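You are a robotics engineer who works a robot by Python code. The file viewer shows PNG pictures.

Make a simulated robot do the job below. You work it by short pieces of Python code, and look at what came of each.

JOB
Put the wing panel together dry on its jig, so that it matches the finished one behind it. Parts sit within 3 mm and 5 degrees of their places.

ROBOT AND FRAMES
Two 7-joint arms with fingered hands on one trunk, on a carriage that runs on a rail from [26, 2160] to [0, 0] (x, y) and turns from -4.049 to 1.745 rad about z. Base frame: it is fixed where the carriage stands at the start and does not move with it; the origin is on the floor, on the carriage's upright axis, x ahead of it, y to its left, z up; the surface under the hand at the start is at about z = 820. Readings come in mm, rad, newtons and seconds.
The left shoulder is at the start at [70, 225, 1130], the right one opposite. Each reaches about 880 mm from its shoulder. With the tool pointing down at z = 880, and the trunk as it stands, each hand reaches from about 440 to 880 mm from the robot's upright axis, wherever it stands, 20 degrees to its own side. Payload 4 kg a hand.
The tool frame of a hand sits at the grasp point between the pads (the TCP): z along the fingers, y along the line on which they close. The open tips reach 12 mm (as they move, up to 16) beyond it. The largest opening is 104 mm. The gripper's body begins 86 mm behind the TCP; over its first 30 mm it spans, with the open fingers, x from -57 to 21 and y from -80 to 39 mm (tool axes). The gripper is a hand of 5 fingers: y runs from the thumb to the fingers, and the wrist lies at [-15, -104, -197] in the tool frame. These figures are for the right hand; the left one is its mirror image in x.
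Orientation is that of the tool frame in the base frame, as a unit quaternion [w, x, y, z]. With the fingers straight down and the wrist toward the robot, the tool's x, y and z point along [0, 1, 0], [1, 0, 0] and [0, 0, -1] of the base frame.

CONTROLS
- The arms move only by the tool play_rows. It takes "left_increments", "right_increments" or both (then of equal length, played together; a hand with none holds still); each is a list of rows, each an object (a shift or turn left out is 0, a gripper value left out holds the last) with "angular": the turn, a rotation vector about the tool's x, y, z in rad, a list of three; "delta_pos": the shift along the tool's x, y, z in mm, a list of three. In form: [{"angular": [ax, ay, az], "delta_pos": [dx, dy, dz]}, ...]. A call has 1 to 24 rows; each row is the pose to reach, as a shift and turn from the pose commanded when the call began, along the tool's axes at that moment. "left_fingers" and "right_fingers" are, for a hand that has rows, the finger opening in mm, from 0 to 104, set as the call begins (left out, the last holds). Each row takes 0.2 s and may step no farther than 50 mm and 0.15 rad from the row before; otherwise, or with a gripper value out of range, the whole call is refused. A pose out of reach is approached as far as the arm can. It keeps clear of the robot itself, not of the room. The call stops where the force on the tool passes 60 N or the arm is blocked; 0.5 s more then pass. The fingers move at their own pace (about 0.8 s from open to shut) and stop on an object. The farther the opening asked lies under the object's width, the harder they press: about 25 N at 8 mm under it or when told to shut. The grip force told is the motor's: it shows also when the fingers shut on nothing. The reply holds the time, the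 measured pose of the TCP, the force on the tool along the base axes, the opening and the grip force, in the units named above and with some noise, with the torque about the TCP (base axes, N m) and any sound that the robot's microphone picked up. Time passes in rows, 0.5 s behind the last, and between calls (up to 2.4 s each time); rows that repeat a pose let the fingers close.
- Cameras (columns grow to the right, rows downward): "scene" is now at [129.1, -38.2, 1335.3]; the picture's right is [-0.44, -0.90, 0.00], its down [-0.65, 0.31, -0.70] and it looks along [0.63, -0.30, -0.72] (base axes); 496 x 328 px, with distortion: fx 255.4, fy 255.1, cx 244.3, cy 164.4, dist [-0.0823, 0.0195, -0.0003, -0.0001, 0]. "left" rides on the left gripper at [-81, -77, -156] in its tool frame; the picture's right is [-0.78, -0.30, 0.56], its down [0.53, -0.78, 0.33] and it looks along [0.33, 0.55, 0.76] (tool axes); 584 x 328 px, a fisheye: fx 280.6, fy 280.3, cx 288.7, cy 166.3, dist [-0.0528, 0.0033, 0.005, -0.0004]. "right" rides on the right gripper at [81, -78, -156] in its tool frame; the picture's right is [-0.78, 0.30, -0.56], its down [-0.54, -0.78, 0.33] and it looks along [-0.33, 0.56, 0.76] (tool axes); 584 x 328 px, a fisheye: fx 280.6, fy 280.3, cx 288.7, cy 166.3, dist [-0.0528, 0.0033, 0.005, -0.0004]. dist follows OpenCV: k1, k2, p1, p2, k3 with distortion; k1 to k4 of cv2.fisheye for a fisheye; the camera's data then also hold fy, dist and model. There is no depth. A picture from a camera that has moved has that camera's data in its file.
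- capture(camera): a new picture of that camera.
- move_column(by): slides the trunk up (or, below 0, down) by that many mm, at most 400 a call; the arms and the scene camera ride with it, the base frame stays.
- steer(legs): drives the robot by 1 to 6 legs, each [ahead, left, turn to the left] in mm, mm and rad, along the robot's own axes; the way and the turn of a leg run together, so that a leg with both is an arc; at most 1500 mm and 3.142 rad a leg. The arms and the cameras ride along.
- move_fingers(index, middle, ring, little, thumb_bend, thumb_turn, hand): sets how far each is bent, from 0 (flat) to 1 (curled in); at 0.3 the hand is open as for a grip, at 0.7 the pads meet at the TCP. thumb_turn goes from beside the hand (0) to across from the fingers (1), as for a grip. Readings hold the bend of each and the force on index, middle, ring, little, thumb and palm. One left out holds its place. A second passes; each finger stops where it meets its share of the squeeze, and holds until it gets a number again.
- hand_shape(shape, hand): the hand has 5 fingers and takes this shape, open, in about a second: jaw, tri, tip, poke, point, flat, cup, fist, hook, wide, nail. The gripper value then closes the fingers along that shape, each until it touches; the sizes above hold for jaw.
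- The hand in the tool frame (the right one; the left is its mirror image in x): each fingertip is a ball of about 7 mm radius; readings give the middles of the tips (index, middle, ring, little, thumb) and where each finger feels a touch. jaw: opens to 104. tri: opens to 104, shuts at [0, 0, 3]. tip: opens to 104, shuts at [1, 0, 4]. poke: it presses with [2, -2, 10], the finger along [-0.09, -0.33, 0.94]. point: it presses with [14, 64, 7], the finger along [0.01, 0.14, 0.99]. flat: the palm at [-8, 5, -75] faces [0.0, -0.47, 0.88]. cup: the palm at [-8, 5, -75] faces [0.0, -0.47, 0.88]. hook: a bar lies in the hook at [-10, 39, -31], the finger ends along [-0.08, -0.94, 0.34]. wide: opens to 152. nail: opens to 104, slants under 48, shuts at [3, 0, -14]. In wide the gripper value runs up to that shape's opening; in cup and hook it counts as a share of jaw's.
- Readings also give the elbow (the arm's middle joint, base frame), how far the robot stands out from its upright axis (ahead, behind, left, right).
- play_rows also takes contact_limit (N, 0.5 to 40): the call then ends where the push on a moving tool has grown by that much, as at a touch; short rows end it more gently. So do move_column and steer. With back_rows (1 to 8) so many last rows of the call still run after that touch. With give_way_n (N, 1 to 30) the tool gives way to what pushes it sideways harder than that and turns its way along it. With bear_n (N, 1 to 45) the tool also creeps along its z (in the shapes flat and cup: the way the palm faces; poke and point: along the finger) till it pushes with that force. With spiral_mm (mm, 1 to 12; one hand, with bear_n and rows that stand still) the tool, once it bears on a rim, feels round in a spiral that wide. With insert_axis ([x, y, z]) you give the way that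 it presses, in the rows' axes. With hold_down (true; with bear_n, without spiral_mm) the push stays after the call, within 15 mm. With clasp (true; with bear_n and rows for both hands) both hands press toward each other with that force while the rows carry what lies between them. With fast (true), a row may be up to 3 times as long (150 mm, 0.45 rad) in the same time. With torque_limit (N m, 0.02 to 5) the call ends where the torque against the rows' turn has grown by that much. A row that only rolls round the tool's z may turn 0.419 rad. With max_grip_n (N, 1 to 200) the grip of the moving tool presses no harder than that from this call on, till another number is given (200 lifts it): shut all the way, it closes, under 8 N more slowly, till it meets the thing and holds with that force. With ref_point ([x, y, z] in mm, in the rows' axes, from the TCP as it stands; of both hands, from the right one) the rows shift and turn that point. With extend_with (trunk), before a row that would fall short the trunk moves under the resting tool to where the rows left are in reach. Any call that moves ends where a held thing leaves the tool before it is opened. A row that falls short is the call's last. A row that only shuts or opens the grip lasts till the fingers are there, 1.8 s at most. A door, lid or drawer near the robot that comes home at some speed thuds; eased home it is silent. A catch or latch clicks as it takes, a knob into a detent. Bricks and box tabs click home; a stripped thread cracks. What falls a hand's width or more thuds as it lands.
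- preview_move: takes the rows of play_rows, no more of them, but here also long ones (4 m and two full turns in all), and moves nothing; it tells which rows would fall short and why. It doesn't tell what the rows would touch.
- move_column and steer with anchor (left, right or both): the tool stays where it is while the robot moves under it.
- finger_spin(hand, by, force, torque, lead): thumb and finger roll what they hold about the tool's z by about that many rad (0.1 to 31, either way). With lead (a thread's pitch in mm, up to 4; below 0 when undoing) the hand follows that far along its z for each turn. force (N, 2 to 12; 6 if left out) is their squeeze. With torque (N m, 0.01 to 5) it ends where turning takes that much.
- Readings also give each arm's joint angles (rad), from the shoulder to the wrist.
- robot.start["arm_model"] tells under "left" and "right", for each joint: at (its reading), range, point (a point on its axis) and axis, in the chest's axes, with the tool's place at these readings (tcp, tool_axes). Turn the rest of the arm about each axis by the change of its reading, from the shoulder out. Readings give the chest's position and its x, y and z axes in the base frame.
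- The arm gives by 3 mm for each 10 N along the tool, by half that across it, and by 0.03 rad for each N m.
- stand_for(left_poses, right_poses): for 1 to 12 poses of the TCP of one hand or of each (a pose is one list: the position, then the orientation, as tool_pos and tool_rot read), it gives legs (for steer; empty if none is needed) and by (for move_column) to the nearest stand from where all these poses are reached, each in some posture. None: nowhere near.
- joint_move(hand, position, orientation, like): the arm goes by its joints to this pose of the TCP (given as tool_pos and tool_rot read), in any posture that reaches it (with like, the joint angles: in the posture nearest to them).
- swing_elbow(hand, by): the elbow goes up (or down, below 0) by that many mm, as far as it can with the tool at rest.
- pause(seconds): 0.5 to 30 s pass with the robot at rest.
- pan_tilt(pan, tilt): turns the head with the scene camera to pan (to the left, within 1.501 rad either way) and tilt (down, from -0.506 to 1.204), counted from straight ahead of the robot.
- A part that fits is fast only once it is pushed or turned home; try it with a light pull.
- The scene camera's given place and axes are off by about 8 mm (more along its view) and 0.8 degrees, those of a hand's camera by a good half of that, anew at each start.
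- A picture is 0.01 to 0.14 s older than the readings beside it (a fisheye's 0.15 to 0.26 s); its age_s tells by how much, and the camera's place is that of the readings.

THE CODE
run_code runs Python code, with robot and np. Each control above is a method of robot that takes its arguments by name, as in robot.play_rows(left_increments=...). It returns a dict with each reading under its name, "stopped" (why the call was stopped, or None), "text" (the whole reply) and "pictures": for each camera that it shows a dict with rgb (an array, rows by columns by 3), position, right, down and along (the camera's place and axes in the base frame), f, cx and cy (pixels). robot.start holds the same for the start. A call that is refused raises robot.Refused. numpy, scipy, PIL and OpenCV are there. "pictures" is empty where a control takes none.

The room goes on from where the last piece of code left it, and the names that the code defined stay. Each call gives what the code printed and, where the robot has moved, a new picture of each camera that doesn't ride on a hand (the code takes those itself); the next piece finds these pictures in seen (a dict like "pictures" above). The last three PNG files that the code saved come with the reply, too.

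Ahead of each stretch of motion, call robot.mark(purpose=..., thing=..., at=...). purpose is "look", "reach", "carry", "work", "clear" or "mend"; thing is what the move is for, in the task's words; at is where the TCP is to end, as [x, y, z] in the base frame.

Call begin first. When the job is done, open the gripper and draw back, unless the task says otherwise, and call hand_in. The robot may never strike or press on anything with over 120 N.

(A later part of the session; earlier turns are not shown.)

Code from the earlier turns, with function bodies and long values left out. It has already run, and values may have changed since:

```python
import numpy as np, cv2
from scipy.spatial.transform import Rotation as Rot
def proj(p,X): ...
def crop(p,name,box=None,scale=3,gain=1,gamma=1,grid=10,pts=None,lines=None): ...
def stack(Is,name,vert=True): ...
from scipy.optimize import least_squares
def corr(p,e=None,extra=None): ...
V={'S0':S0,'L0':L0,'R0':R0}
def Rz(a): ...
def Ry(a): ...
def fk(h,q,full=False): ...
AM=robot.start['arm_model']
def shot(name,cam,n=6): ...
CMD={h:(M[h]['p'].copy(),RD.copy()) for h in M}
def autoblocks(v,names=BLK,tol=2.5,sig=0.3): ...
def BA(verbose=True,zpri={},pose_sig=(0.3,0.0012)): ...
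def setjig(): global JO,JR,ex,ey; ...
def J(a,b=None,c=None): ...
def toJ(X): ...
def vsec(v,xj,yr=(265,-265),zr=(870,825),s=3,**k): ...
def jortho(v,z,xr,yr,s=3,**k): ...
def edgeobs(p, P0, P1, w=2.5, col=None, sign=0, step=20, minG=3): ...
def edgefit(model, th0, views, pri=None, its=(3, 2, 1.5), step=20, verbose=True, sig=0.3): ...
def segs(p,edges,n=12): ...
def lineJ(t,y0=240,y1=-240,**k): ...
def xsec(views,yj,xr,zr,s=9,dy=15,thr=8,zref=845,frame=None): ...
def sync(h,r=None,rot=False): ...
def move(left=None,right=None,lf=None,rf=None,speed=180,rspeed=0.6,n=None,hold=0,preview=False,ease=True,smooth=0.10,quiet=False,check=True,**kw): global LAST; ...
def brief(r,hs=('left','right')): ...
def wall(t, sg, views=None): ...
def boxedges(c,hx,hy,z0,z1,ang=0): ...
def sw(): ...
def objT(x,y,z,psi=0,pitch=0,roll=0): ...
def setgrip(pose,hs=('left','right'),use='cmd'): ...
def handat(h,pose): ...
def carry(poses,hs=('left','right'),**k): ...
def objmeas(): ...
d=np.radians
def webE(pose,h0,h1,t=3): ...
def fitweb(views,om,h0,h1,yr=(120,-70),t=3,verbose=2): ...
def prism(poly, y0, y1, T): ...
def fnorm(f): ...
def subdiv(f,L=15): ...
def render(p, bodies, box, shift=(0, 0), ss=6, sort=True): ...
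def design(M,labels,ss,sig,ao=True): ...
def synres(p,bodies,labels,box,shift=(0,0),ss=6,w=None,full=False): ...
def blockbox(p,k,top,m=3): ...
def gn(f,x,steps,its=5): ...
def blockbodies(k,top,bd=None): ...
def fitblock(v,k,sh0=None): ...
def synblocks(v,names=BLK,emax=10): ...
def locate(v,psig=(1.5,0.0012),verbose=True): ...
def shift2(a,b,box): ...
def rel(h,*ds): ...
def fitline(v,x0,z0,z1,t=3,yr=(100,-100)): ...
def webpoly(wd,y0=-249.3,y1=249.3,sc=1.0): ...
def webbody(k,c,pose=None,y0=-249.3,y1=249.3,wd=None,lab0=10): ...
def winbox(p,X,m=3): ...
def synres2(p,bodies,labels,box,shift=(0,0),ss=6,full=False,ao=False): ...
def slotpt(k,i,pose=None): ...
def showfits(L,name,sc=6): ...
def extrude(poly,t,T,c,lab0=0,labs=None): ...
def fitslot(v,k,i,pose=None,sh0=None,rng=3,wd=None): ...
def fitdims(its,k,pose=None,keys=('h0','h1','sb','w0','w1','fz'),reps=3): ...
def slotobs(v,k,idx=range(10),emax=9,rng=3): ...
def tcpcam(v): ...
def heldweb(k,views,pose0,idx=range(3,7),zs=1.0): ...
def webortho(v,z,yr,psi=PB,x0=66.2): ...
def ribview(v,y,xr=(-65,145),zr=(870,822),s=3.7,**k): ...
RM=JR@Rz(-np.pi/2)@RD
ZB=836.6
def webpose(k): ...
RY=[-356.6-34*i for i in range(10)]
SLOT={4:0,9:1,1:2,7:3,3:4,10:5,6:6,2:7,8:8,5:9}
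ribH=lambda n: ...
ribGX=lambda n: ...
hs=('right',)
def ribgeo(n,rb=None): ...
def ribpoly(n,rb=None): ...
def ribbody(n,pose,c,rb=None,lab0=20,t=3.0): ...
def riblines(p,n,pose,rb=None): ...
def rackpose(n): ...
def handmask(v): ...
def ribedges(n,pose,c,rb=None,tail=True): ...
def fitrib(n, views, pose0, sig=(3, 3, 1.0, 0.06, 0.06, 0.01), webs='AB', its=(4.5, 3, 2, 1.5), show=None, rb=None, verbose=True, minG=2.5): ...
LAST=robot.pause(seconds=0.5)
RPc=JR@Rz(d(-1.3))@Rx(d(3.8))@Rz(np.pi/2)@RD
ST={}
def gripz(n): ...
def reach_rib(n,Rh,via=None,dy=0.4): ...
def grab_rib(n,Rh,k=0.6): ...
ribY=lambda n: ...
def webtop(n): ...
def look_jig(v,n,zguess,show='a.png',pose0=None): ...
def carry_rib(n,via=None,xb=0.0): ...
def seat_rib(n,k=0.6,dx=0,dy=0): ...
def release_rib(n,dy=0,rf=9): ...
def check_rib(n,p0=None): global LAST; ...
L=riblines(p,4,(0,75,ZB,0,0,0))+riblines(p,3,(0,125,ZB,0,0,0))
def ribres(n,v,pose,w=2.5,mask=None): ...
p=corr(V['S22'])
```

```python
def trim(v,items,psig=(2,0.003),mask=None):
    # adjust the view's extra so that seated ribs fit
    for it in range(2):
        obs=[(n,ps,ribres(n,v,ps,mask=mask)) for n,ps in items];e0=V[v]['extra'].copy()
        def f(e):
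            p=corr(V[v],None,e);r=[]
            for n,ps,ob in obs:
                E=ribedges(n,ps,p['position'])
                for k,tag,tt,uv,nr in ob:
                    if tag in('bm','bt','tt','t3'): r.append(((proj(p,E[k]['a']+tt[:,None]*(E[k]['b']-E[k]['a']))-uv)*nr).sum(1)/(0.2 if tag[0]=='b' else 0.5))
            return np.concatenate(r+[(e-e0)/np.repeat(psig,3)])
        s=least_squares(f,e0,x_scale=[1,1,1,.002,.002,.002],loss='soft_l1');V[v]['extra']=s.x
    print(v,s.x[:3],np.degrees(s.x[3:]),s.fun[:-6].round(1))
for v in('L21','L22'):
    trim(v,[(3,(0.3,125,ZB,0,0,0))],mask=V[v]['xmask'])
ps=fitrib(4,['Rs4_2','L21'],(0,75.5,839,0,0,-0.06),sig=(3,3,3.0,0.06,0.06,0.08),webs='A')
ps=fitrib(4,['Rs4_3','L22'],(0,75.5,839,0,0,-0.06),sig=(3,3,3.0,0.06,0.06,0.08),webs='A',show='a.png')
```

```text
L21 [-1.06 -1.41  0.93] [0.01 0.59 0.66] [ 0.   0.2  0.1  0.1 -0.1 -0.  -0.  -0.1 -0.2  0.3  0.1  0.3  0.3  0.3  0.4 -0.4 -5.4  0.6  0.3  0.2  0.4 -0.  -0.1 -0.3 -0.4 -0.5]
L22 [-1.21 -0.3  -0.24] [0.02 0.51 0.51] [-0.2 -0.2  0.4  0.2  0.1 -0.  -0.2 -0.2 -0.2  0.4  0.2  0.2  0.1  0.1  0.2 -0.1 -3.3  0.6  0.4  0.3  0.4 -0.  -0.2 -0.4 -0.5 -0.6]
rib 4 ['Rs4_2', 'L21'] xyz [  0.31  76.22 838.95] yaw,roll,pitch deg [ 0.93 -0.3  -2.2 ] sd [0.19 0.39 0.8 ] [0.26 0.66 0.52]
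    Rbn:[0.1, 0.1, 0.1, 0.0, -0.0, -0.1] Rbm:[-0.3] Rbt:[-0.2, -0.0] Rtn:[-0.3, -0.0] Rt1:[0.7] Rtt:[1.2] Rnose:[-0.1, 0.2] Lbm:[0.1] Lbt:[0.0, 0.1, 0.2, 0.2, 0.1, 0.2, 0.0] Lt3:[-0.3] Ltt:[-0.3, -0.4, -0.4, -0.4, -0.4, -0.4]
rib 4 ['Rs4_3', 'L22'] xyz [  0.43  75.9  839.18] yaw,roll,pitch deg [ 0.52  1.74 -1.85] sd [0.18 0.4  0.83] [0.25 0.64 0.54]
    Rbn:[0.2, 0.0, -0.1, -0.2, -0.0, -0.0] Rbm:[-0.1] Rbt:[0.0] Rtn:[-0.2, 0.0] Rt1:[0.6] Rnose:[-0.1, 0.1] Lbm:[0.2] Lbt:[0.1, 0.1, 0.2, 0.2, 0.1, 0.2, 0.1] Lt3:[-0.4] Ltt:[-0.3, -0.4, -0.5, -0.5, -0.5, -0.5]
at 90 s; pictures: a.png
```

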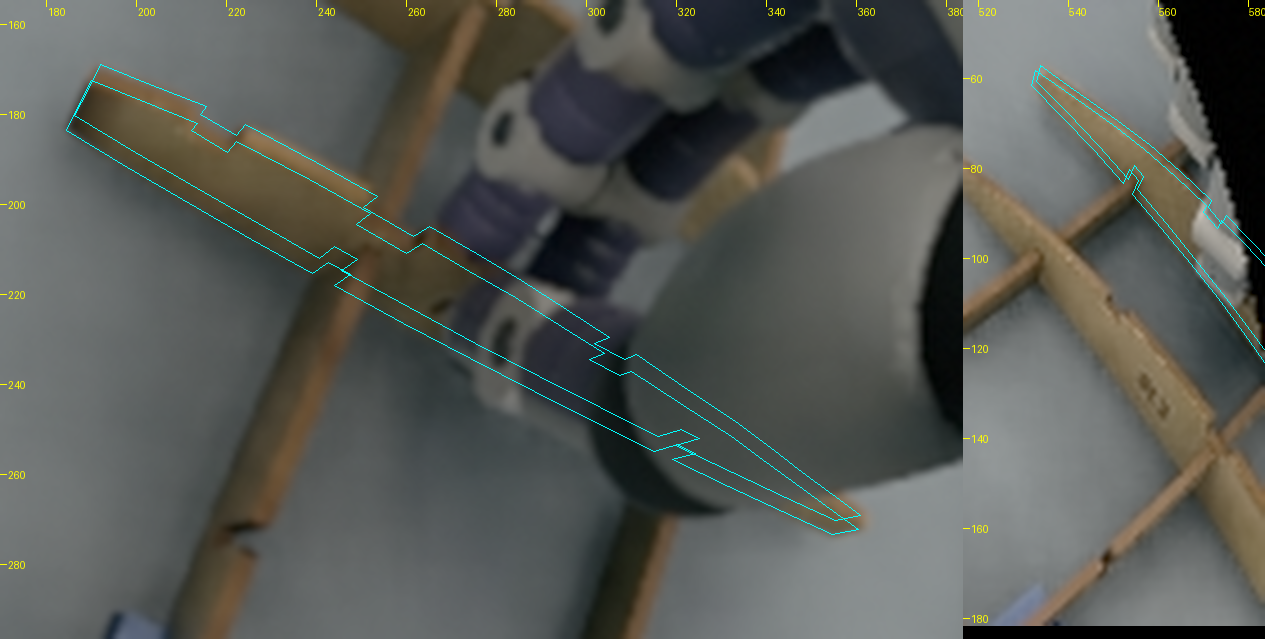

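```python
p0,R0_=CMD['right']
R1_=Rz(d(-1.5))@R0_
move(right=[(p0+JR@[-1.2,-1.2,0.5],R1_),(p0+JR@[-1.2,-1.2,-2.5],R1_)],speed=6,rspeed=0.05,contact_limit=6,ease=False,smooth=0.02)
ps=check_rib(4)
def leftview(v):
    shot(v,'left',12);V[v]['xmask']=V['L22']['xmask'];synblocks(v,['F0','T0'],emax=20);slotobs(v,'A',[1]);slotobs(v,'B',[1]);locate(v);trim(v,[(3,(0.3,125,ZB,0,0,0))],mask=V[v]['xmask'])
leftview('L23')
ps=fitrib(4,['Rs4_%d'%ST['k'],'L23'],(0,75.,837.5,0,0,-0.01),sig=(3,3,3.0,0.06,0.06,0.08),webs='A',show='a.png')
stack([crop(V[v],None,(500,50,580,130),9,gamma=0.8) for v in('L22','L23')],'c.png',False)
```

```text
right J [ 19.24  75.32 863.4 ] err [-2.01  1.11  1.07] [-0.    1.24 -0.06] F [0.4 0.6 0.3] T [-0.01 -0.05  0.03] gap 0.1 grip 10.2 ff [3.5, 6.1, 0.1, 0.0, 9.2, 0.1]
right J [ 19.14  75.32 863.3 ] err [-2.11  1.11  0.97] [-0.    1.24 -0.06] F [ 0.2  0.3 -0.4] T [0.   0.   0.05] gap 0.1 grip 10.0 ff [3.6, 6.0, 0.1, 0.0, 9.2, 0.1]
Rs4_4 A [(4, [0.8, 1.3], 3.7, '')]
Rs4_4 B [(4, [0.3, 1.6], 3.8, '')]
Rs4_4 [('F0', [0.8, -0.4], 4.3, 0.86, ''), ('F1', [0.5, 1.3], 2.4, 1.0, ''), ('T0', [3.9, 7.9], 14.3, 0.0, 'X')]
Rs4_4 cam [-0.67  0.97 -0.66] [-0.1  -0.05  0.04] tcp shift [-0.58  0.76 -0.74] res [ 0.   0.1  0.6 -0.5 -0.1  0.4 -0.2 -0. ]
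rib 4 ['Rs4_4'] xyz [ -0.92  75.9  836.79] yaw,roll,pitch deg [-1.01  1.64 -0.11] sd [0.19 0.48 0.99] [0.28 0.7  0.56]
    Rbn:[0.1, 0.1, 0.1, 0.0, 0.0, -0.2] Rbt:[-0.0] Rtn:[-0.5, -0.2] Rt1:[0.5] Rnose:[-0.1, 0.2]
tcp [ 20.18  75.65 865.12] cmd [ 21.25  74.21 862.33]
L23 [('F0', [0.1, -0.3], 6.6, 0.96, ''), ('T0', [-0.3, -0.4], 14.4, 0.78, 'X')]
L23 A [(1, [0.1, -0.0], 5.5, '')]
L23 B [(1, [2.3, -1.2], 5.4, '')]
L23 cam [-0.02  0.44 -0.14] [0.01 0.03 0.07] tcp shift [-0.21  0.57 -0.17] res [ 0.2 -0.   0.3 -0.3 -2.   0.8]
L23 [-1.64 -0.23 -0.64] [-0.02  0.96  0.46] [ -0.3   0.3   0.3   0.2   0.1   0.3   0.3  -0.2  -0.7  -0.    0.3   0.7   0.4   0.2   0.2  -1.8 -11.1  -0.2  -0.4   0.    0.2   0.   -0.    0.    0.1  -0.1]
rib 4 ['Rs4_4', 'L23'] xyz [ -1.03  75.58 837.49] yaw,roll,pitch deg [-0.73  1.89  0.53] sd [0.2  0.4  0.84] [0.26 0.65 0.56]
    Rbn:[0.1, 0.1, 0.1, -0.0, 0.0, -0.2] Rbt:[-0.0] Rtn:[-0.5, -0.1] Rt1:[0.6] Rnose:[-0.2, 0.3] Lbm:[-0.1] Lbt:[-0.0, 0.1, 0.1, 0.1, 0.1, 0.1] Lt3:[-0.1] Ltt:[-0.0, -0.1, -0.1, -0.2, -0.1, -0.1]
at 92 s; pictures: scene, b.png, a.png, c.png
```

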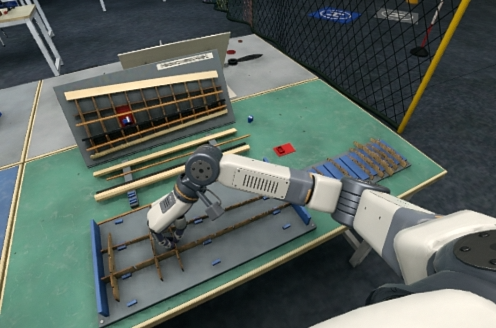

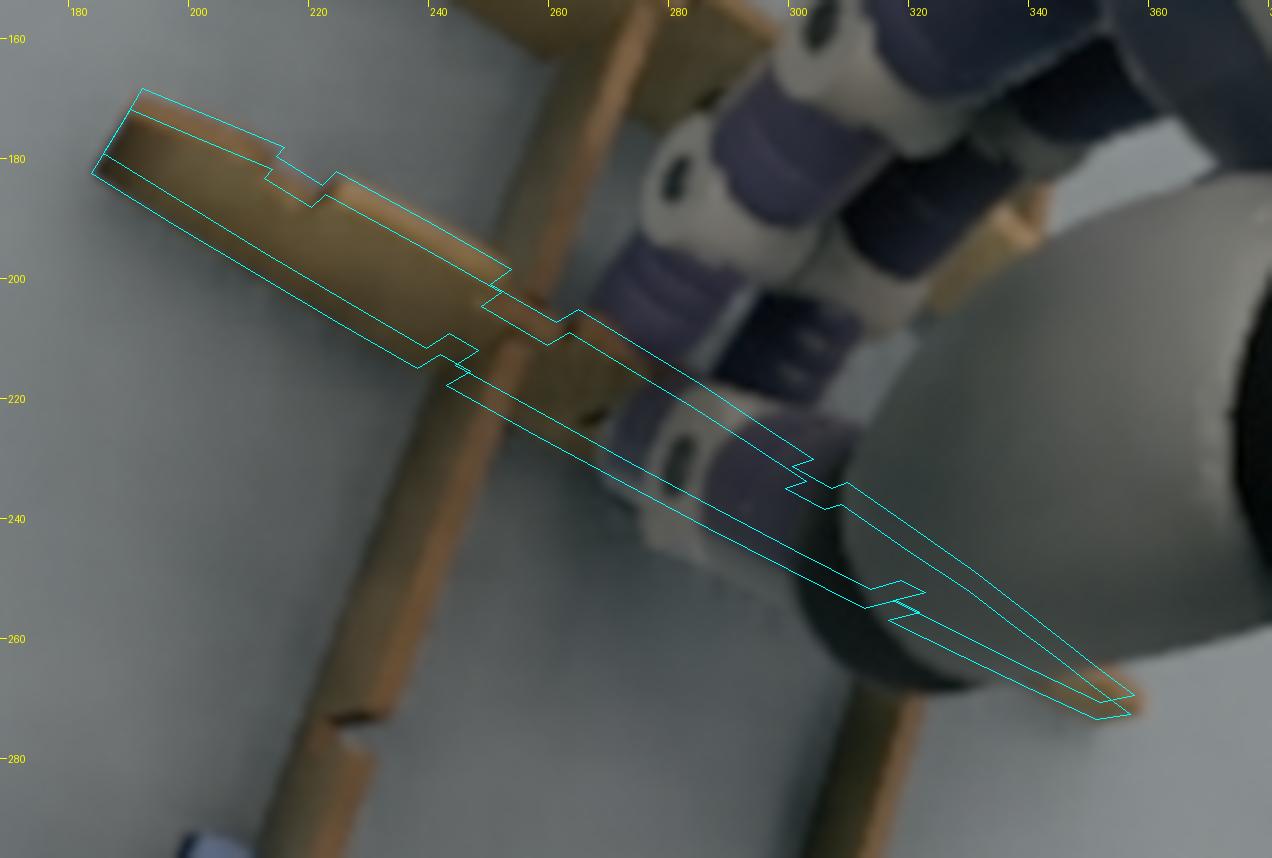

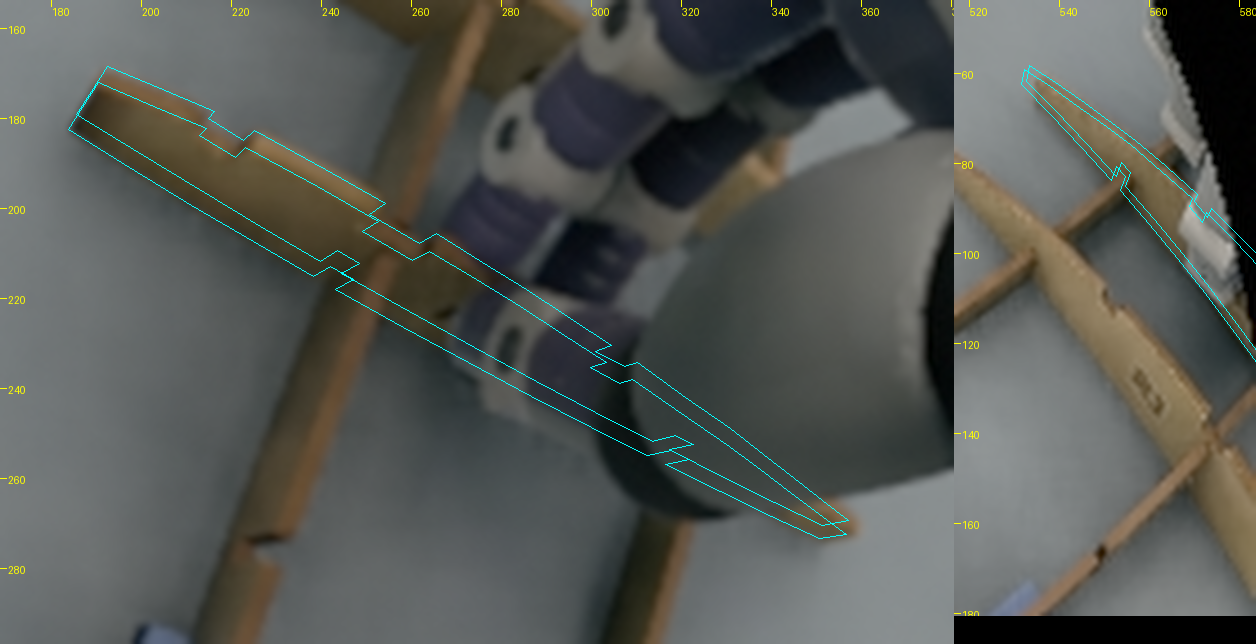

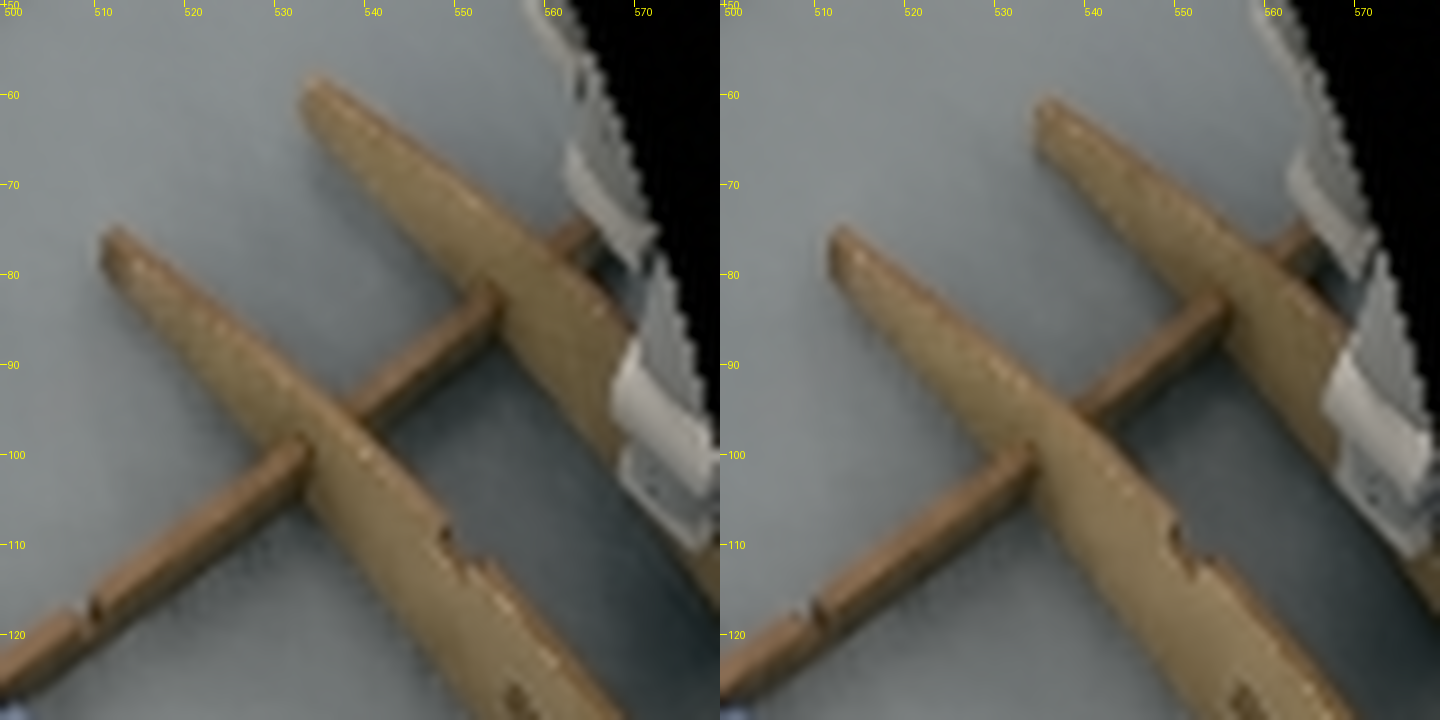

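```python
print(LAST['text'])
print(AM['right']['range'])
def ikq(h,pos,R,cz,cy=0,head=0,q0=None,n=3):
    rg=np.array(AM[h]['range']);C=Rz(head);p=C.T@(np.array(pos)-np.array([0,cy,cz]));Rr=C.T@R
    lo=rg[:,0].copy();hi=rg[:,1].copy()
    mid=rg.mean(1);half=(rg[:,1]-rg[:,0])/2;best=None;rs=np.random.RandomState(0)
    if h=='right': hi[1]=min(hi[1],1.3)
    def f(q):
        T,Rt=fk(h,q);return np.concatenate([(T-p)/2,Rot.from_matrix(Rt.T@Rr).as_rotvec()*100,0.5*((q-mid)/half)**6])
    for i in range(n):
        s0=np.clip(np.array(q0 if q0 is not None else LAST[h+'_joints'])+rs.randn(7)*(0.5 if i else 0),lo+.01,hi-.01)
        s=least_squares(f,s0,bounds=(lo,hi),max_nfev=60)
        if best is None or s.cost<best.cost: best=s
    return best.x,np.linalg.norm(f(best.x)[:6]),np.min(half-np.abs(best.x-mid))
print([k for k in LAST.keys()])
```

```text
clock: 92.2
left_tool_pos: [494.1, 323.6, 1001.8]
left_tool_rot: [0.0, 0.714, 0.701, -0.001]
left_ft_force: [0.0, -0.8, -0.1]
left_mean force: [-0.21, -0.6, -0.14]
left_torque: [0.01, 0.0, 0.02]
left_finger_gap: 8.9
left_grip_force: 0.0
left_shape: tip
left_bend: [0.65, 0.93, 0.95, 0.96, 0.66, 1.0]
left_finger forces: [0.1, 0.0, 0.0, 0.0, 0.1, 0.1]
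left_fingertips: [[-0.7, 11.5, 4.0], [9.8, -3.7, -46.6], [24.7, -8.0, -55.5], [35.2, -8.4, -62.4], [0.6, -12.9, 3.5]]
left_joint angles: [0.438, 1.138, -0.351, 2.176, 0.895, -1.386, 0.688]
left_elbow: [150.1, 530.6, 1103.1]
right_tool_pos: [459.6, 0.3, 863.3]
right_tool_rot: [-0.024, 0.007, 0.999, 0.036]
right_ft_force: [0.2, 0.3, -0.4]
right_mean force: [0.12, 0.5, 0.2]
right_torque: [0.0, 0.0, 0.05]
right_finger_gap: 0.1
right_grip_force: 10.0
right_shape: tri
right_bend: [0.7, 0.7, 1.0, 1.0, 0.69, 1.0]
right_finger forces: [3.6, 6.0, 0.1, 0.0, 9.2, 0.1]
right_fingertips: [[8.1, 6.2, 1.7], [-8.9, 4.7, 3.4], [-24.7, -4.6, -64.7], [-36.9, -6.2, -70.9], [-0.3, -7.5, 3.3]]
right_touch: [[8.0, 0.5, 2.7], [-9.0, 0.1, 3.9], -, -, [-0.2, -3.2, 2.6]]
right_joint angles: [0.726, 0.473, -0.972, 1.716, 1.312, -1.199, -0.646]
right_elbow: [282.5, -363.6, 1006.4]
trunk travel left (down, up): [-726.0, 214.0]
robot x, y, heading: [-1.0, -3.7, 0.002]
stands out: [537.0, 228.0, 2382.0, 442.0]
chest position: [0.1, 0.2, 1231.2]
chest axes: [[1.0, 0.0, 0.0], [0.0, 1.0, -0.0001], [0.0, 0.0001, 1.0]]
head pan, tilt: [-0.452, 0.801]
[[-1.15192, 2.96706], [-0.40143, 2.56563], [-2.56563, 2.56563], [0.03491, 2.51327], [-2.86234, 2.86234], [-2.00713, 2.00713], [-3.00197, 3.00197]]
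['stopped', 'text', 'clock', 'left_tool_pos', 'left_tool_rot', 'left_ft_force', 'left_mean force', 'left_torque', 'left_finger_gap', 'left_grip_force', 'left_shape', 'left_bend', 'left_finger forces', 'left_fingertips', 'left_joint angles', 'left_elbow', 'right_tool_pos', 'right_tool_rot', 'right_ft_force', 'right_mean force', 'right_torque', 'right_finger_gap', 'right_grip_force', 'right_shape', 'right_bend', 'right_finger forces', 'right_fingertips', 'right_touch', 'right_joint angles', 'right_elbow', 'trunk travel left (down, up)', 'robot x, y, heading', 'stands out', 'chest position', 'chest axes', 'head pan, tilt', 'pictures']
at 92 s; pictures: none, as the robot has not moved
```

```python
def ikq(h,pos,R,cz,cy=0,head=0,q0=None,n=2):
    rg=np.array(AM[h]['range']);C=Rz(head);p=C.T@(np.array(pos)-np.array([0,cy,cz]));Rr=C.T@R
    lo=rg[:,0].copy();hi=rg[:,1].copy()
    mid=rg.mean(1);half=(rg[:,1]-rg[:,0])/2;best=None;rs=np.random.RandomState(0)
    hi[1]=min(hi[1],1.3)
    def f(q):
        T,Rt=fk(h,q);return np.concatenate([(T-p)/2,Rot.from_matrix(Rt.T@Rr).as_rotvec()*100,0.5*((q-mid)/half)**6])
    for i in range(n):
        s0=np.clip(np.array(q0 if q0 is not None else LAST[h+'_joint angles'])+rs.randn(7)*(0.5 if i else 0),lo+.01,hi-.01)
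        s=least_squares(f,s0,bounds=(lo,hi),max_nfev=40)
        if best is None or s.cost<best.cost: best=s
    return best.x,np.linalg.norm(f(best.x)[:6]),np.min(half-np.abs(best.x-mid))
import time;t0=time.time()
print('pitch test: tool z for Ry(-20)',(Ry(d(-20))@RPc)[:,2])
for n in (6,2,8,5):
  for cz in (1130,1230):
    s=''
    for tl in (0,15,25,35):
        R=Ry(d(-tl))@RPc
        q,e,m=ikq('right',J(20,RY[SLOT[n]],860),R,cz,n=1)
        q2,e2,m2=ikq('right',J(20,ribY(n),865),R,cz,n=1)
        s+=' | t%d rack e%.1f el%.2f jig e%.1f m%.2f'%(tl,e,q[3],e2,m2)
    print(n,cz,s)
print(time.time()-t0)
```

```text
pitch test: tool z for Ry(-20) [ 0.34  0.07 -0.94]
6 1130  | t0 rack e0.7 el0.14 jig e0.0 m0.57 | t15 rack e0.0 el0.68 jig e0.0 m0.40 | t25 rack e0.0 el0.83 jig e0.0 m0.30 | t35 rack e0.0 el0.93 jig e0.0 m0.21
6 1230  | t0 rack e7.2 el0.12 jig e0.0 m0.69 | t15 rack e0.0 el0.37 jig e0.0 m0.52 | t25 rack e0.0 el0.59 jig e0.0 m0.44 | t35 rack e0.0 el0.70 jig e0.0 m0.38
2 1130  | t0 rack e10.0 el0.12 jig e0.0 m0.71 | t15 rack e0.9 el0.13 jig e0.0 m0.61 | t25 rack e0.0 el0.50 jig e0.0 m0.52 | t35 rack e0.0 el0.65 jig e0.0 m0.45
2 1230  | t0 rack e16.0 el0.12 jig e0.0 m0.71 | t15 rack e7.5 el0.12 jig e0.0 m0.73 | t25 rack e3.3 el0.12 jig e0.0 m0.65 | t35 rack e0.4 el0.15 jig e0.0 m0.59
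8 1130  | t0 rack e19.4 el0.12 jig e0.0 m0.57 | t15 rack e10.6 el0.12 jig e0.0 m0.44 | t25 rack e5.9 el0.12 jig e0.0 m0.34 | t35 rack e2.3 el0.13 jig e0.0 m0.26
8 1230  | t0 rack e25.1 el0.12 jig e0.0 m0.63 | t15 rack e16.9 el0.12 jig e0.0 m0.56 | t25 rack e12.8 el0.12 jig e0.0 m0.48 | t35 rack e10.0 el0.12 jig e0.0 m0.42
5 1130  | t0 rack e29.0 el0.12 jig e0.0 m0.59 | t15 rack e20.5 el0.12 jig e0.0 m0.42 | t25 rack e15.9 el0.12 jig e0.0 m0.32 | t35 rack e12.5 el0.12 jig e0.0 m0.23
5 1230  | t0 rack e34.3 el0.12 jig e0.0 m0.71 | t15 rack e26.4 el0.12 jig e0.0 m0.54 | t25 rack e22.5 el0.12 jig e0.0 m0.46 | t35 rack e19.8 el0.12 jig e0.0 m0.39
14.82854151725769
at 92 s; pictures: none, as the robot has not moved
```

```python
qm=[0.8,0.9,-0.3,1.6,-1.2,-0.8,1.0]
q,e,m=ikq('right',J(20,RY[9],860),RM,1230,q0=qm,n=4);print('rack5',q,e,m);qm=q
for n in (8,6,5,2):
  for cz,cy,hd in ((1230,0,0),(1330,0,0),(1230,0,0.5),(1230,150,0),(1230,300,0),(1230,450,0)):
    s=''
    for tl in (0,20):
        R=Ry(d(-tl))@RM
        q2,e2,m2=ikq('right',J(20,ribY(n),870),R,cz,cy,hd,q0=qm,n=1)
        s+=' | t%d jig e%.1f m%.2f %s'%(tl,e2,m2,q2.round(1))
    print(n,cz,cy,hd,s)
```

```text
rack5 [ 0.56  0.46  0.77  1.15 -0.51 -1.35  0.67] 0.002731616218605856 0.6595173974278477
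8 1230 0 0  | t0 jig e0.0 m0.01 [ 0.2 -0.3 -0.1  1.9 -1.1 -2.   1.3] | t20 jig e0.0 m0.18 [ 0.  -0.2 -0.3  2.  -1.  -1.8  1.6]
8 1330 0 0  | t0 jig e0.0 m0.14 [ 0.1 -0.2 -0.2  1.7 -0.9 -1.9  1.5] | t20 jig e0.0 m0.26 [-0.  -0.  -0.4  1.8 -0.7 -1.7  1.9]
8 1230 0 0.5  | t0 jig e0.0 m0.07 [ 0.1 -0.3  0.5  2.2 -1.1 -1.9  1.1] | t20 jig e0.0 m0.13 [-0.2 -0.2  0.3  2.4 -0.9 -1.8  1.5]
8 1230 150 0  | t0 jig e0.0 m0.18 [ 0.3 -0.2  0.2  1.9 -0.9 -1.8  1. ] | t20 jig e0.0 m0.25 [ 0.   0.   0.   2.1 -0.6 -1.8  1.4]
8 1230 300 0  | t0 jig e0.0 m0.32 [ 0.4 -0.   0.5  1.8 -0.7 -1.7  0.8] | t20 jig e0.0 m0.47 [ 0.1  0.1  0.5  2.  -0.4 -1.5  1.1]
8 1230 450 0  | t0 jig e0.0 m0.52 [ 0.5  0.2  0.8  1.5 -0.6 -1.5  0.7] | t20 jig e0.0 m0.64 [ 0.3  0.2  0.8  1.6 -0.3 -1.3  0.8]
6 1230 0 0  | t0 jig e11.3 m0.00 [ 0.2 -0.4 -0.3  1.7 -1.1 -2.   1.5] | t20 jig e0.0 m0.07 [ 0.1 -0.3 -0.5  1.9 -1.  -1.9  1.8]
6 1330 0 0  | t0 jig e0.0 m0.04 [ 0.2 -0.3 -0.4  1.5 -0.9 -2.   1.7] | t20 jig e0.0 m0.19 [ 0.1 -0.2 -0.5  1.7 -0.9 -1.8  2.1]
6 1230 0 0.5  | t0 jig e2.2 m0.00 [ 0.1 -0.4  0.2  2.1 -1.2 -2.   1.3] | t20 jig e0.0 m0.10 [-0.1 -0.3 -0.   2.2 -1.1 -1.9  1.7]
6 1230 150 0  | t0 jig e0.0 m0.06 [ 0.2 -0.3 -0.   1.9 -1.  -1.9  1.2] | t20 jig e0.0 m0.23 [ 0.  -0.2 -0.2  2.1 -0.9 -1.8  1.5]
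6 1230 300 0  | t0 jig e0.0 m0.23 [ 0.3 -0.2  0.4  1.9 -0.9 -1.8  0.9] | t20 jig e0.0 m0.36 [ 0.1 -0.   0.3  2.1 -0.6 -1.6  1.2]
6 1230 450 0  | t0 jig e0.0 m0.37 [ 0.4  0.1  0.6  1.7 -0.7 -1.6  0.7] | t20 jig e0.0 m0.50 [ 0.2  0.1  0.6  1.9 -0.4 -1.5  1. ]
5 1230 0 0  | t0 jig e18.9 m0.00 [ 0.2 -0.4 -0.4  1.7 -1.  -2.   1.6] | t20 jig e0.0 m0.02 [ 0.1 -0.4 -0.6  1.7 -1.1 -2.   1.9]
5 1330 0 0  | t0 jig e0.0 m0.00 [ 0.3 -0.4 -0.4  1.4 -0.8 -2.   1.9] | t20 jig e0.0 m0.15 [ 0.1 -0.3 -0.6  1.5 -0.9 -1.8  2.1]
5 1230 0 0.5  | t0 jig e10.9 m0.00 [ 0.1 -0.4  0.1  2.  -1.2 -2.   1.4] | t20 jig e0.0 m0.05 [-0.1 -0.3 -0.1  2.1 -1.2 -2.   1.8]
5 1230 150 0  | t0 jig e0.0 m0.01 [ 0.2 -0.3 -0.1  1.8 -1.1 -2.   1.3] | t20 jig e0.0 m0.18 [ 0.  -0.2 -0.3  2.  -1.  -1.8  1.6]
5 1230 300 0  | t0 jig e0.0 m0.18 [ 0.3 -0.2  0.2  1.9 -0.9 -1.8  1. ] | t20 jig e0.0 m0.25 [ 0.   0.   0.   2.1 -0.6 -1.8  1.4]
5 1230 450 0  | t0 jig e0.0 m0.31 [ 0.4  0.   0.5  1.8 -0.7 -1.7  0.8] | t20 jig e0.0 m0.47 [ 0.1  0.1  0.5  2.  -0.4 -1.5  1.1]
2 1230 0 0  | t0 jig e0.0 m0.01 [ 1.4 -0.4 -1.9  1.   1.5 -1.9  3. ] | t20 jig e18.6 m0.00 [ 1.2 -0.3 -1.7  1.1  0.9 -2.   3. ]
2 1330 0 0  | t0 jig e0.0 m0.00 [ 1.  -0.4 -1.7  0.7  1.  -1.9  2.8] | t20 jig e0.0 m0.00 [ 0.5 -0.4 -1.1  1.  -0.3 -2.   2.7]
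2 1230 0 0.5  | t0 jig e31.6 m0.00 [ 0.2 -0.4 -0.2  1.8 -1.1 -2.   1.8] | t20 jig e10.1 m0.00 [ 0.1 -0.4 -0.3  1.8 -1.2 -2.   2. ]
2 1230 150 0  | t0 jig e18.8 m0.00 [ 0.2 -0.4 -0.4  1.7 -1.  -2.   1.6] | t20 jig e0.0 m0.02 [ 0.1 -0.4 -0.6  1.7 -1.  -2.   1.9]
2 1230 300 0  | t0 jig e0.0 m0.01 [ 0.2 -0.3 -0.1  1.8 -1.1 -2.   1.3] | t20 jig e0.0 m0.18 [ 0.  -0.2 -0.3  2.  -1.  -1.8  1.6]
2 1230 450 0  | t0 jig e0.0 m0.18 [ 0.3 -0.2  0.2  1.9 -0.9 -1.8  1. ] | t20 jig e0.0 m0.25 [ 0.   0.   0.   2.1 -0.6 -1.8  1.4]
at 92 s; pictures: none, as the robot has not moved
```

```python
RPd=Rz(d(2.0))@RPc
release_rib(4,0,9)
reach_rib(7,RPd)
```

```text
right J [  20.15 -458.02  872.9 ] err [-1.52  0.18  0.42] [-0.24  1.26  0.02] F [0.6 0.  0. ] T [-0.02 -0.05 -0.01] gap 13.7 grip 0.0 ff [0.0, 0.1, 0.0, 0.1, 0.1, 0.0]
rib 7 ['Rh7'] xyz [   3.78 -459.88  830.48] yaw,roll,pitch deg [ 0.05  0.76 -0.02] sd [0.2  0.19 0.3 ] [0.2  0.62 0.17]
    Rbn:[0.1, -0.1] Rbm:[0.1, 0.1, 0.1] Rbt:[0.0] Rtn:[-0.3, -0.2] Rt1:[0.0] Rt2:[-0.1] Rnose:[-0.3, 0.3]
tcp [  21.73 -459.2   872.22] suggested shift [ 1.91 -0.28  0.  ]
at 97 s; pictures: scene, a.png
```

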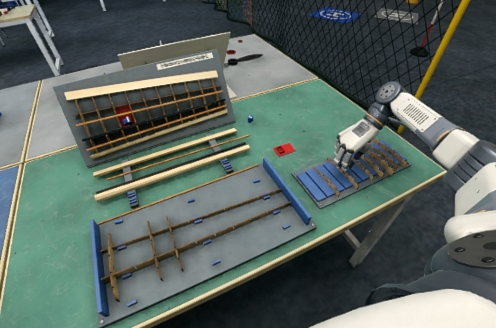

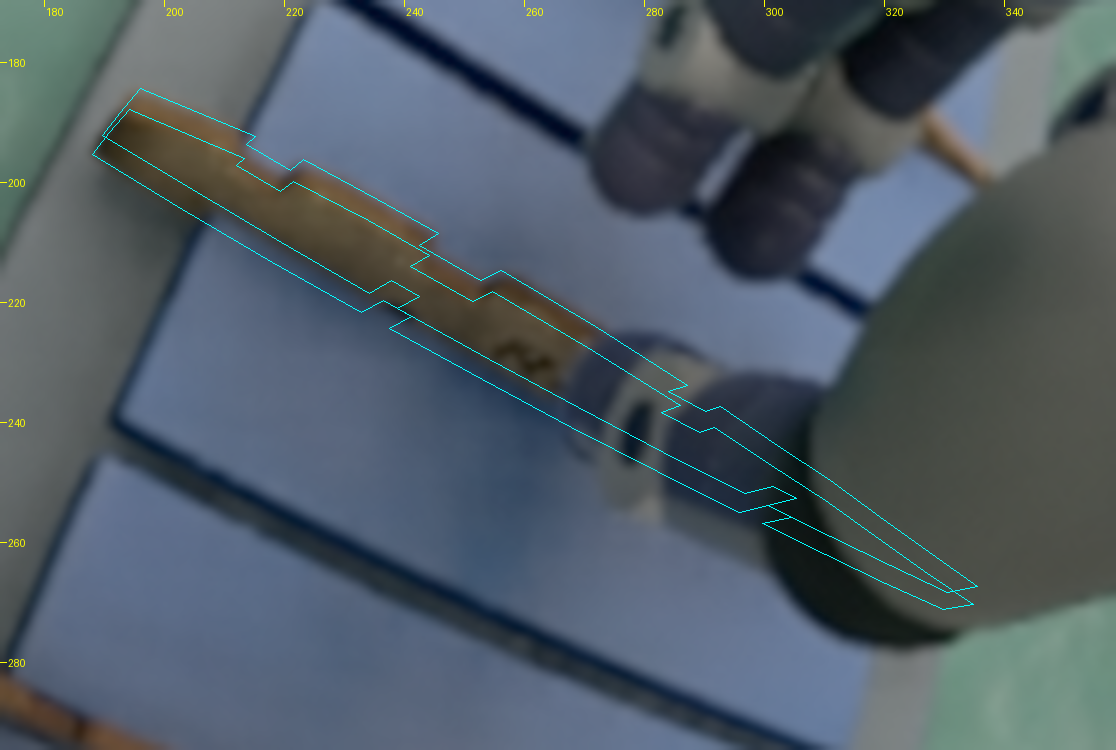

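```python
CMD['right']=(CMD['right'][0],Ry(d(1.4))@CMD['right'][1])
def sceneview(v):
    shot(v,'scene',12);synblocks(v,['F0','F1','F2'],emax=20);locate(v,psig=(3,0.002),verbose=False);return corr(V[v])
if grab_rib(7,RPd):
    carry_rib(7)
    p=sceneview('S23');L=riblines(p,7,ST['ps'])+riblines(p,4,(0,75,ZB,0,0,0))
    uv=np.concatenate(L);b=(*(uv.min(0).astype(int)-8),*(uv.max(0).astype(int)+8))
    stack([crop(p,None,b,8,gamma=0.8,lines=L),crop(p,None,b,8,gamma=0.8)],'c.png',False)
```

```text
right J [  21.66 -458.7   856.9 ] err [-1.16 -0.33  1.42] [-0.02 -0.11 -0.14] F [ 0.   0.5 -0.1] T [-0.01  0.01  0.  ] gap 13.7 grip 0.1 ff [0.1, 0.0, 0.0, 0.0, 0.1, 0.0]
right J [  21.76 -458.8   857.1 ] err [-1.06 -0.43  1.62] [-0.02 -0.11 -0.14] F [ 0.7 -0.5 -0.5] T [ 0.03 -0.01  0.01] gap 0.3 grip 10.2 ff [4.6, 4.4, 0.0, 0.0, 9.0, 0.0]
rib 7 ['Rg7'] xyz [   2.25 -459.01  830.55] yaw,roll,pitch deg [-0.33 -1.38  0.  ] sd [0.23 0.7  1.45] [0.32 0.77 0.17]
    Rbn:[0.2, -0.1] Rbm:[0.0, 0.1, -0.1] Rbt:[-0.1] Rtn:[-0.3, -0.1] Rt1:[0.2] Rt2:[0.2] Rnose:[-0.3, 0.3]
in hand 20.237343405832597 25.851009396837412 tcp [  22.49 -458.41  856.47] cmd [  22.81 -458.37  855.48]
right J [ 19.2 -73.1 887.9] err [-1.04  1.5   2.25] [-0.13 -0.11 -0.14] F [ 0.1 -0.6 -0.7] T [-0.01  0.02 -0.03] gap 0.4 grip 9.7 ff [4.7, 4.4, 0.0, 0.1, 9.1, 0.0]
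Rj7 A [(7, [-1.2, 1.3], 3.3, '')]
Rj7 B [(7, [-1.5, 2.0], 3.0, '')]
Rj7 [('F0', [-0.9, 0.0], 8.1, 0.81, 'X'), ('F1', [-1.0, 0.3], 2.4, 0.96, ''), ('T0', [-3.1, -2.9], 14.6, 0.0, 'X'), ('T1', [-5.7, 5.6], 2.5, 0.0, 'X')]
Rj7 cam [ 0.66  1.51 -0.44] [-0.01 -0.03  0.06] tcp shift [ 0.65  1.57 -0.41] res [-0.2  0.2  0.5 -0.5 -0.1  0.1]
rib 7 ['Rj7'] xyz [ -1.08 -74.43 860.91] yaw,roll,pitch deg [-0.08 -2.06  0.01] sd [0.21 0.48 0.99] [0.41 0.97 0.56]
    Rbn:[0.1, -0.1, -0.0, -0.1] Rbm:[0.1, -0.0] Rtn:[-0.1, 0.2] Rnose:[0.0, -0.0]
tcp [ 19.3  -72.85 886.79] cmd [ 20.24 -74.6  885.65]
S23 [('F0', [-0.0, 0.0], 15.5, 0.85, ''), ('F1', [-0.0, -0.0], 3.2, 0.8, ''), ('F2', [-0.4, 0.0], 3.4, 0.81, '')]
at 102 s; pictures: scene, a.png, c.png
```

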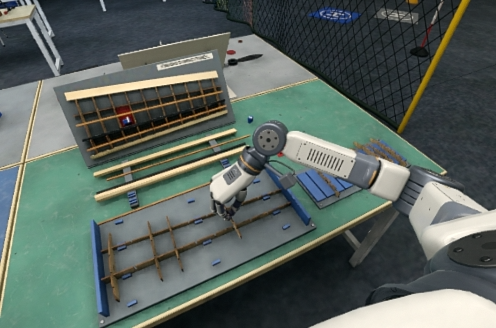

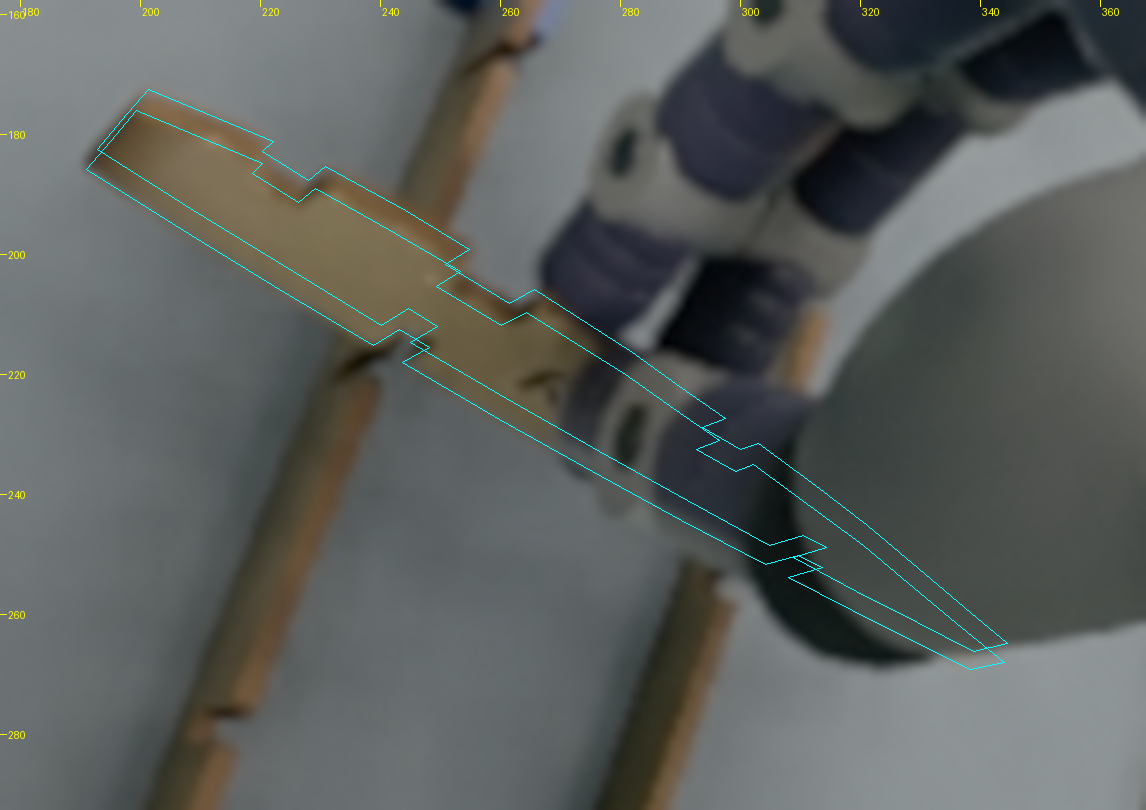

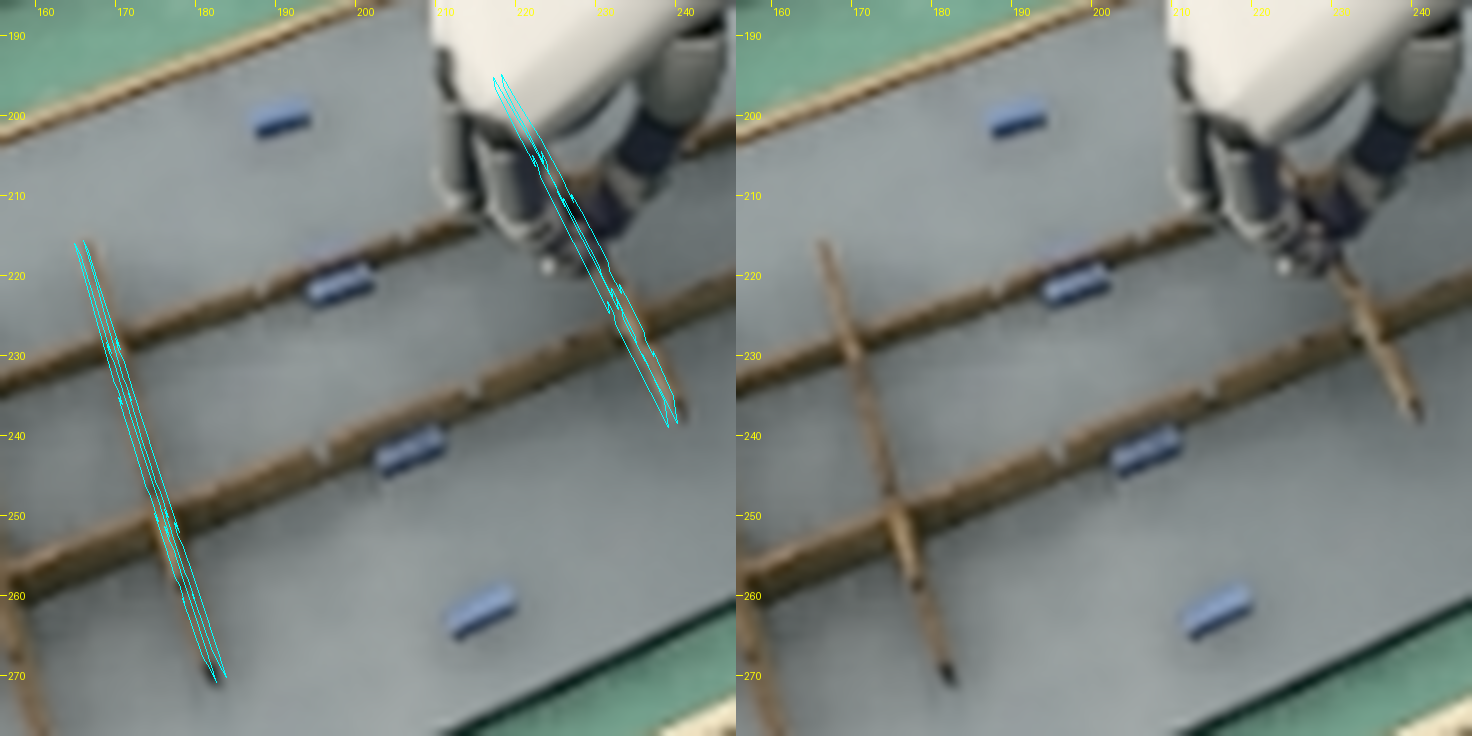

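```python
_hm=handmask
def handmask(v):
    if V[v]['cam']=='right': return _hm(v)
    return np.zeros(V[v]['rgb'].shape[:2],bool)
def scenecal(v,idxA,idxB):
    slotobs(v,'A',idxA,emax=12,rng=1.5);slotobs(v,'B',idxB,emax=12,rng=1.5);locate(v,psig=(3,0.003))
scenecal('S23',[1,4,5,7,8,9],[1,4,5,8,9])
p=corr(V['S23'])
m=np.zeros((328,496),bool);m[:219,:]=True;V['S23']['xmask']=m
ps1=fitrib(7,['Rj7','S23'],ST['ps'],sig=(3,3,1.5,0.06,0.06,0.05),show='a.png')
ps2=fitrib(7,['Rj7','S23'],ST['ps'],sig=(3,3,1.5,0.06,0.06,0.005))
V['S23']['xmask']=m&False
fitrib(4,['S23'],(0,75,ZB,0,0,0),sig=(.3,3,.1,0.06,0.01,0.001))
print(LAST['right_fingertips'],LAST['right_touch'])
stack([crop(V['Rj7'],None,(290,230,380,300),8,gamma=0.7),crop(p,None,(210,195,250,245),14,gamma=0.7,lines=riblines(p,7,ps1))],'c.png',False)
```

```text
S23 A [(1, [0.5, 0.3], 9.6, ''), (4, [0.2, 0.4], 7.6, ''), (5, [-0.5, 0.4], 8.0, ''), (7, [-0.0, 0.2], 4.2, ''), (8, [-0.1, 1.6], 8.0, ''), (9, [1.6, 1.3], 9.8, '')]
S23 B [(1, [-0.1, 0.2], 10.7, ''), (4, [-0.3, 0.2], 10.1, ''), (5, [0.6, 1.4], 13.7, 'X'), (8, [1.0, 0.8], 10.5, ''), (9, [2.4, 0.9], 11.3, '')]
S23 cam [-0.63 -0.21  1.51] [-0.11 -0.06  0.17] tcp shift [-0.63 -0.21  1.51] res [-0.   0.  -0.1  0.4  0.3  0.7 -0.4 -0.2 -0.  -0.   0.6  0.1  0.2  0.3  0.3 -1.  -1.4 -0.6  0.3 -0.1  0.5  0.1 -0.8 -0.2 -2.1 -0.2]
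rib 7 ['Rj7', 'S23'] xyz [ -1.85 -75.54 863.29] yaw,roll,pitch deg [ 1.04 -1.32  2.16] sd [0.3  0.3  0.64] [0.6  0.9  1.18]
    Rbn:[0.2, -0.0, -0.0, -0.1] Rbm:[0.1, -0.0] Rtn:[-0.0, 0.3] Rnose:[-0.2, 0.1] Sbn:[0.3, 0.2] Sbm:[-0.2, 0.1] Stn:[-0.3] Snose:[-0.6, -0.4]
rib 7 ['Rj7', 'S23'] xyz [ -1.43 -75.74 863.78] yaw,roll,pitch deg [ 0.15 -1.23  0.14] sd [0.16 0.29 0.59] [0.32 0.94 0.3 ]
    Rbn:[0.2, -0.0, -0.0, -0.1] Rbm:[-0.0, -0.1] Rtn:[0.0, 0.4] Rnose:[-0.1, -0.0] Sbn:[0.1, 0.0] Sbm:[0.1, 0.4] Stn:[-0.5] Snose:[-0.8, -0.6]
rib 4 ['S23'] xyz [ -0.02  75.12 836.6 ] yaw,roll,pitch deg [-1.3  -0.91 -0.  ] sd [0.3  0.22 0.1 ] [0.21 0.91 0.06]
    Sbn:[-0.3, -0.2, -0.2, -0.2, -0.1] Sbm:[0.1, 0.1, 0.0, -0.0, -0.1] Sbt:[-0.2, -0.2, -0.2, -0.2, -0.3] Stn:[0.5, 0.4] Stt:[0.8, 0.9, 0.9, 1.0, 1.0] Snose:[0.4]
[[9.0, 6.1, 4.0], [-7.2, 6.5, 3.6], [-25.2, -3.9, -65.6], [-37.0, -4.3, -71.0], [0.8, -6.9, 2.2]] [[9.1, 1.2, 3.4], [-8.3, 1.0, 4.7], None, None, [0.1, -1.7, 2.9]]
at 102 s; pictures: a.png, c.png
```

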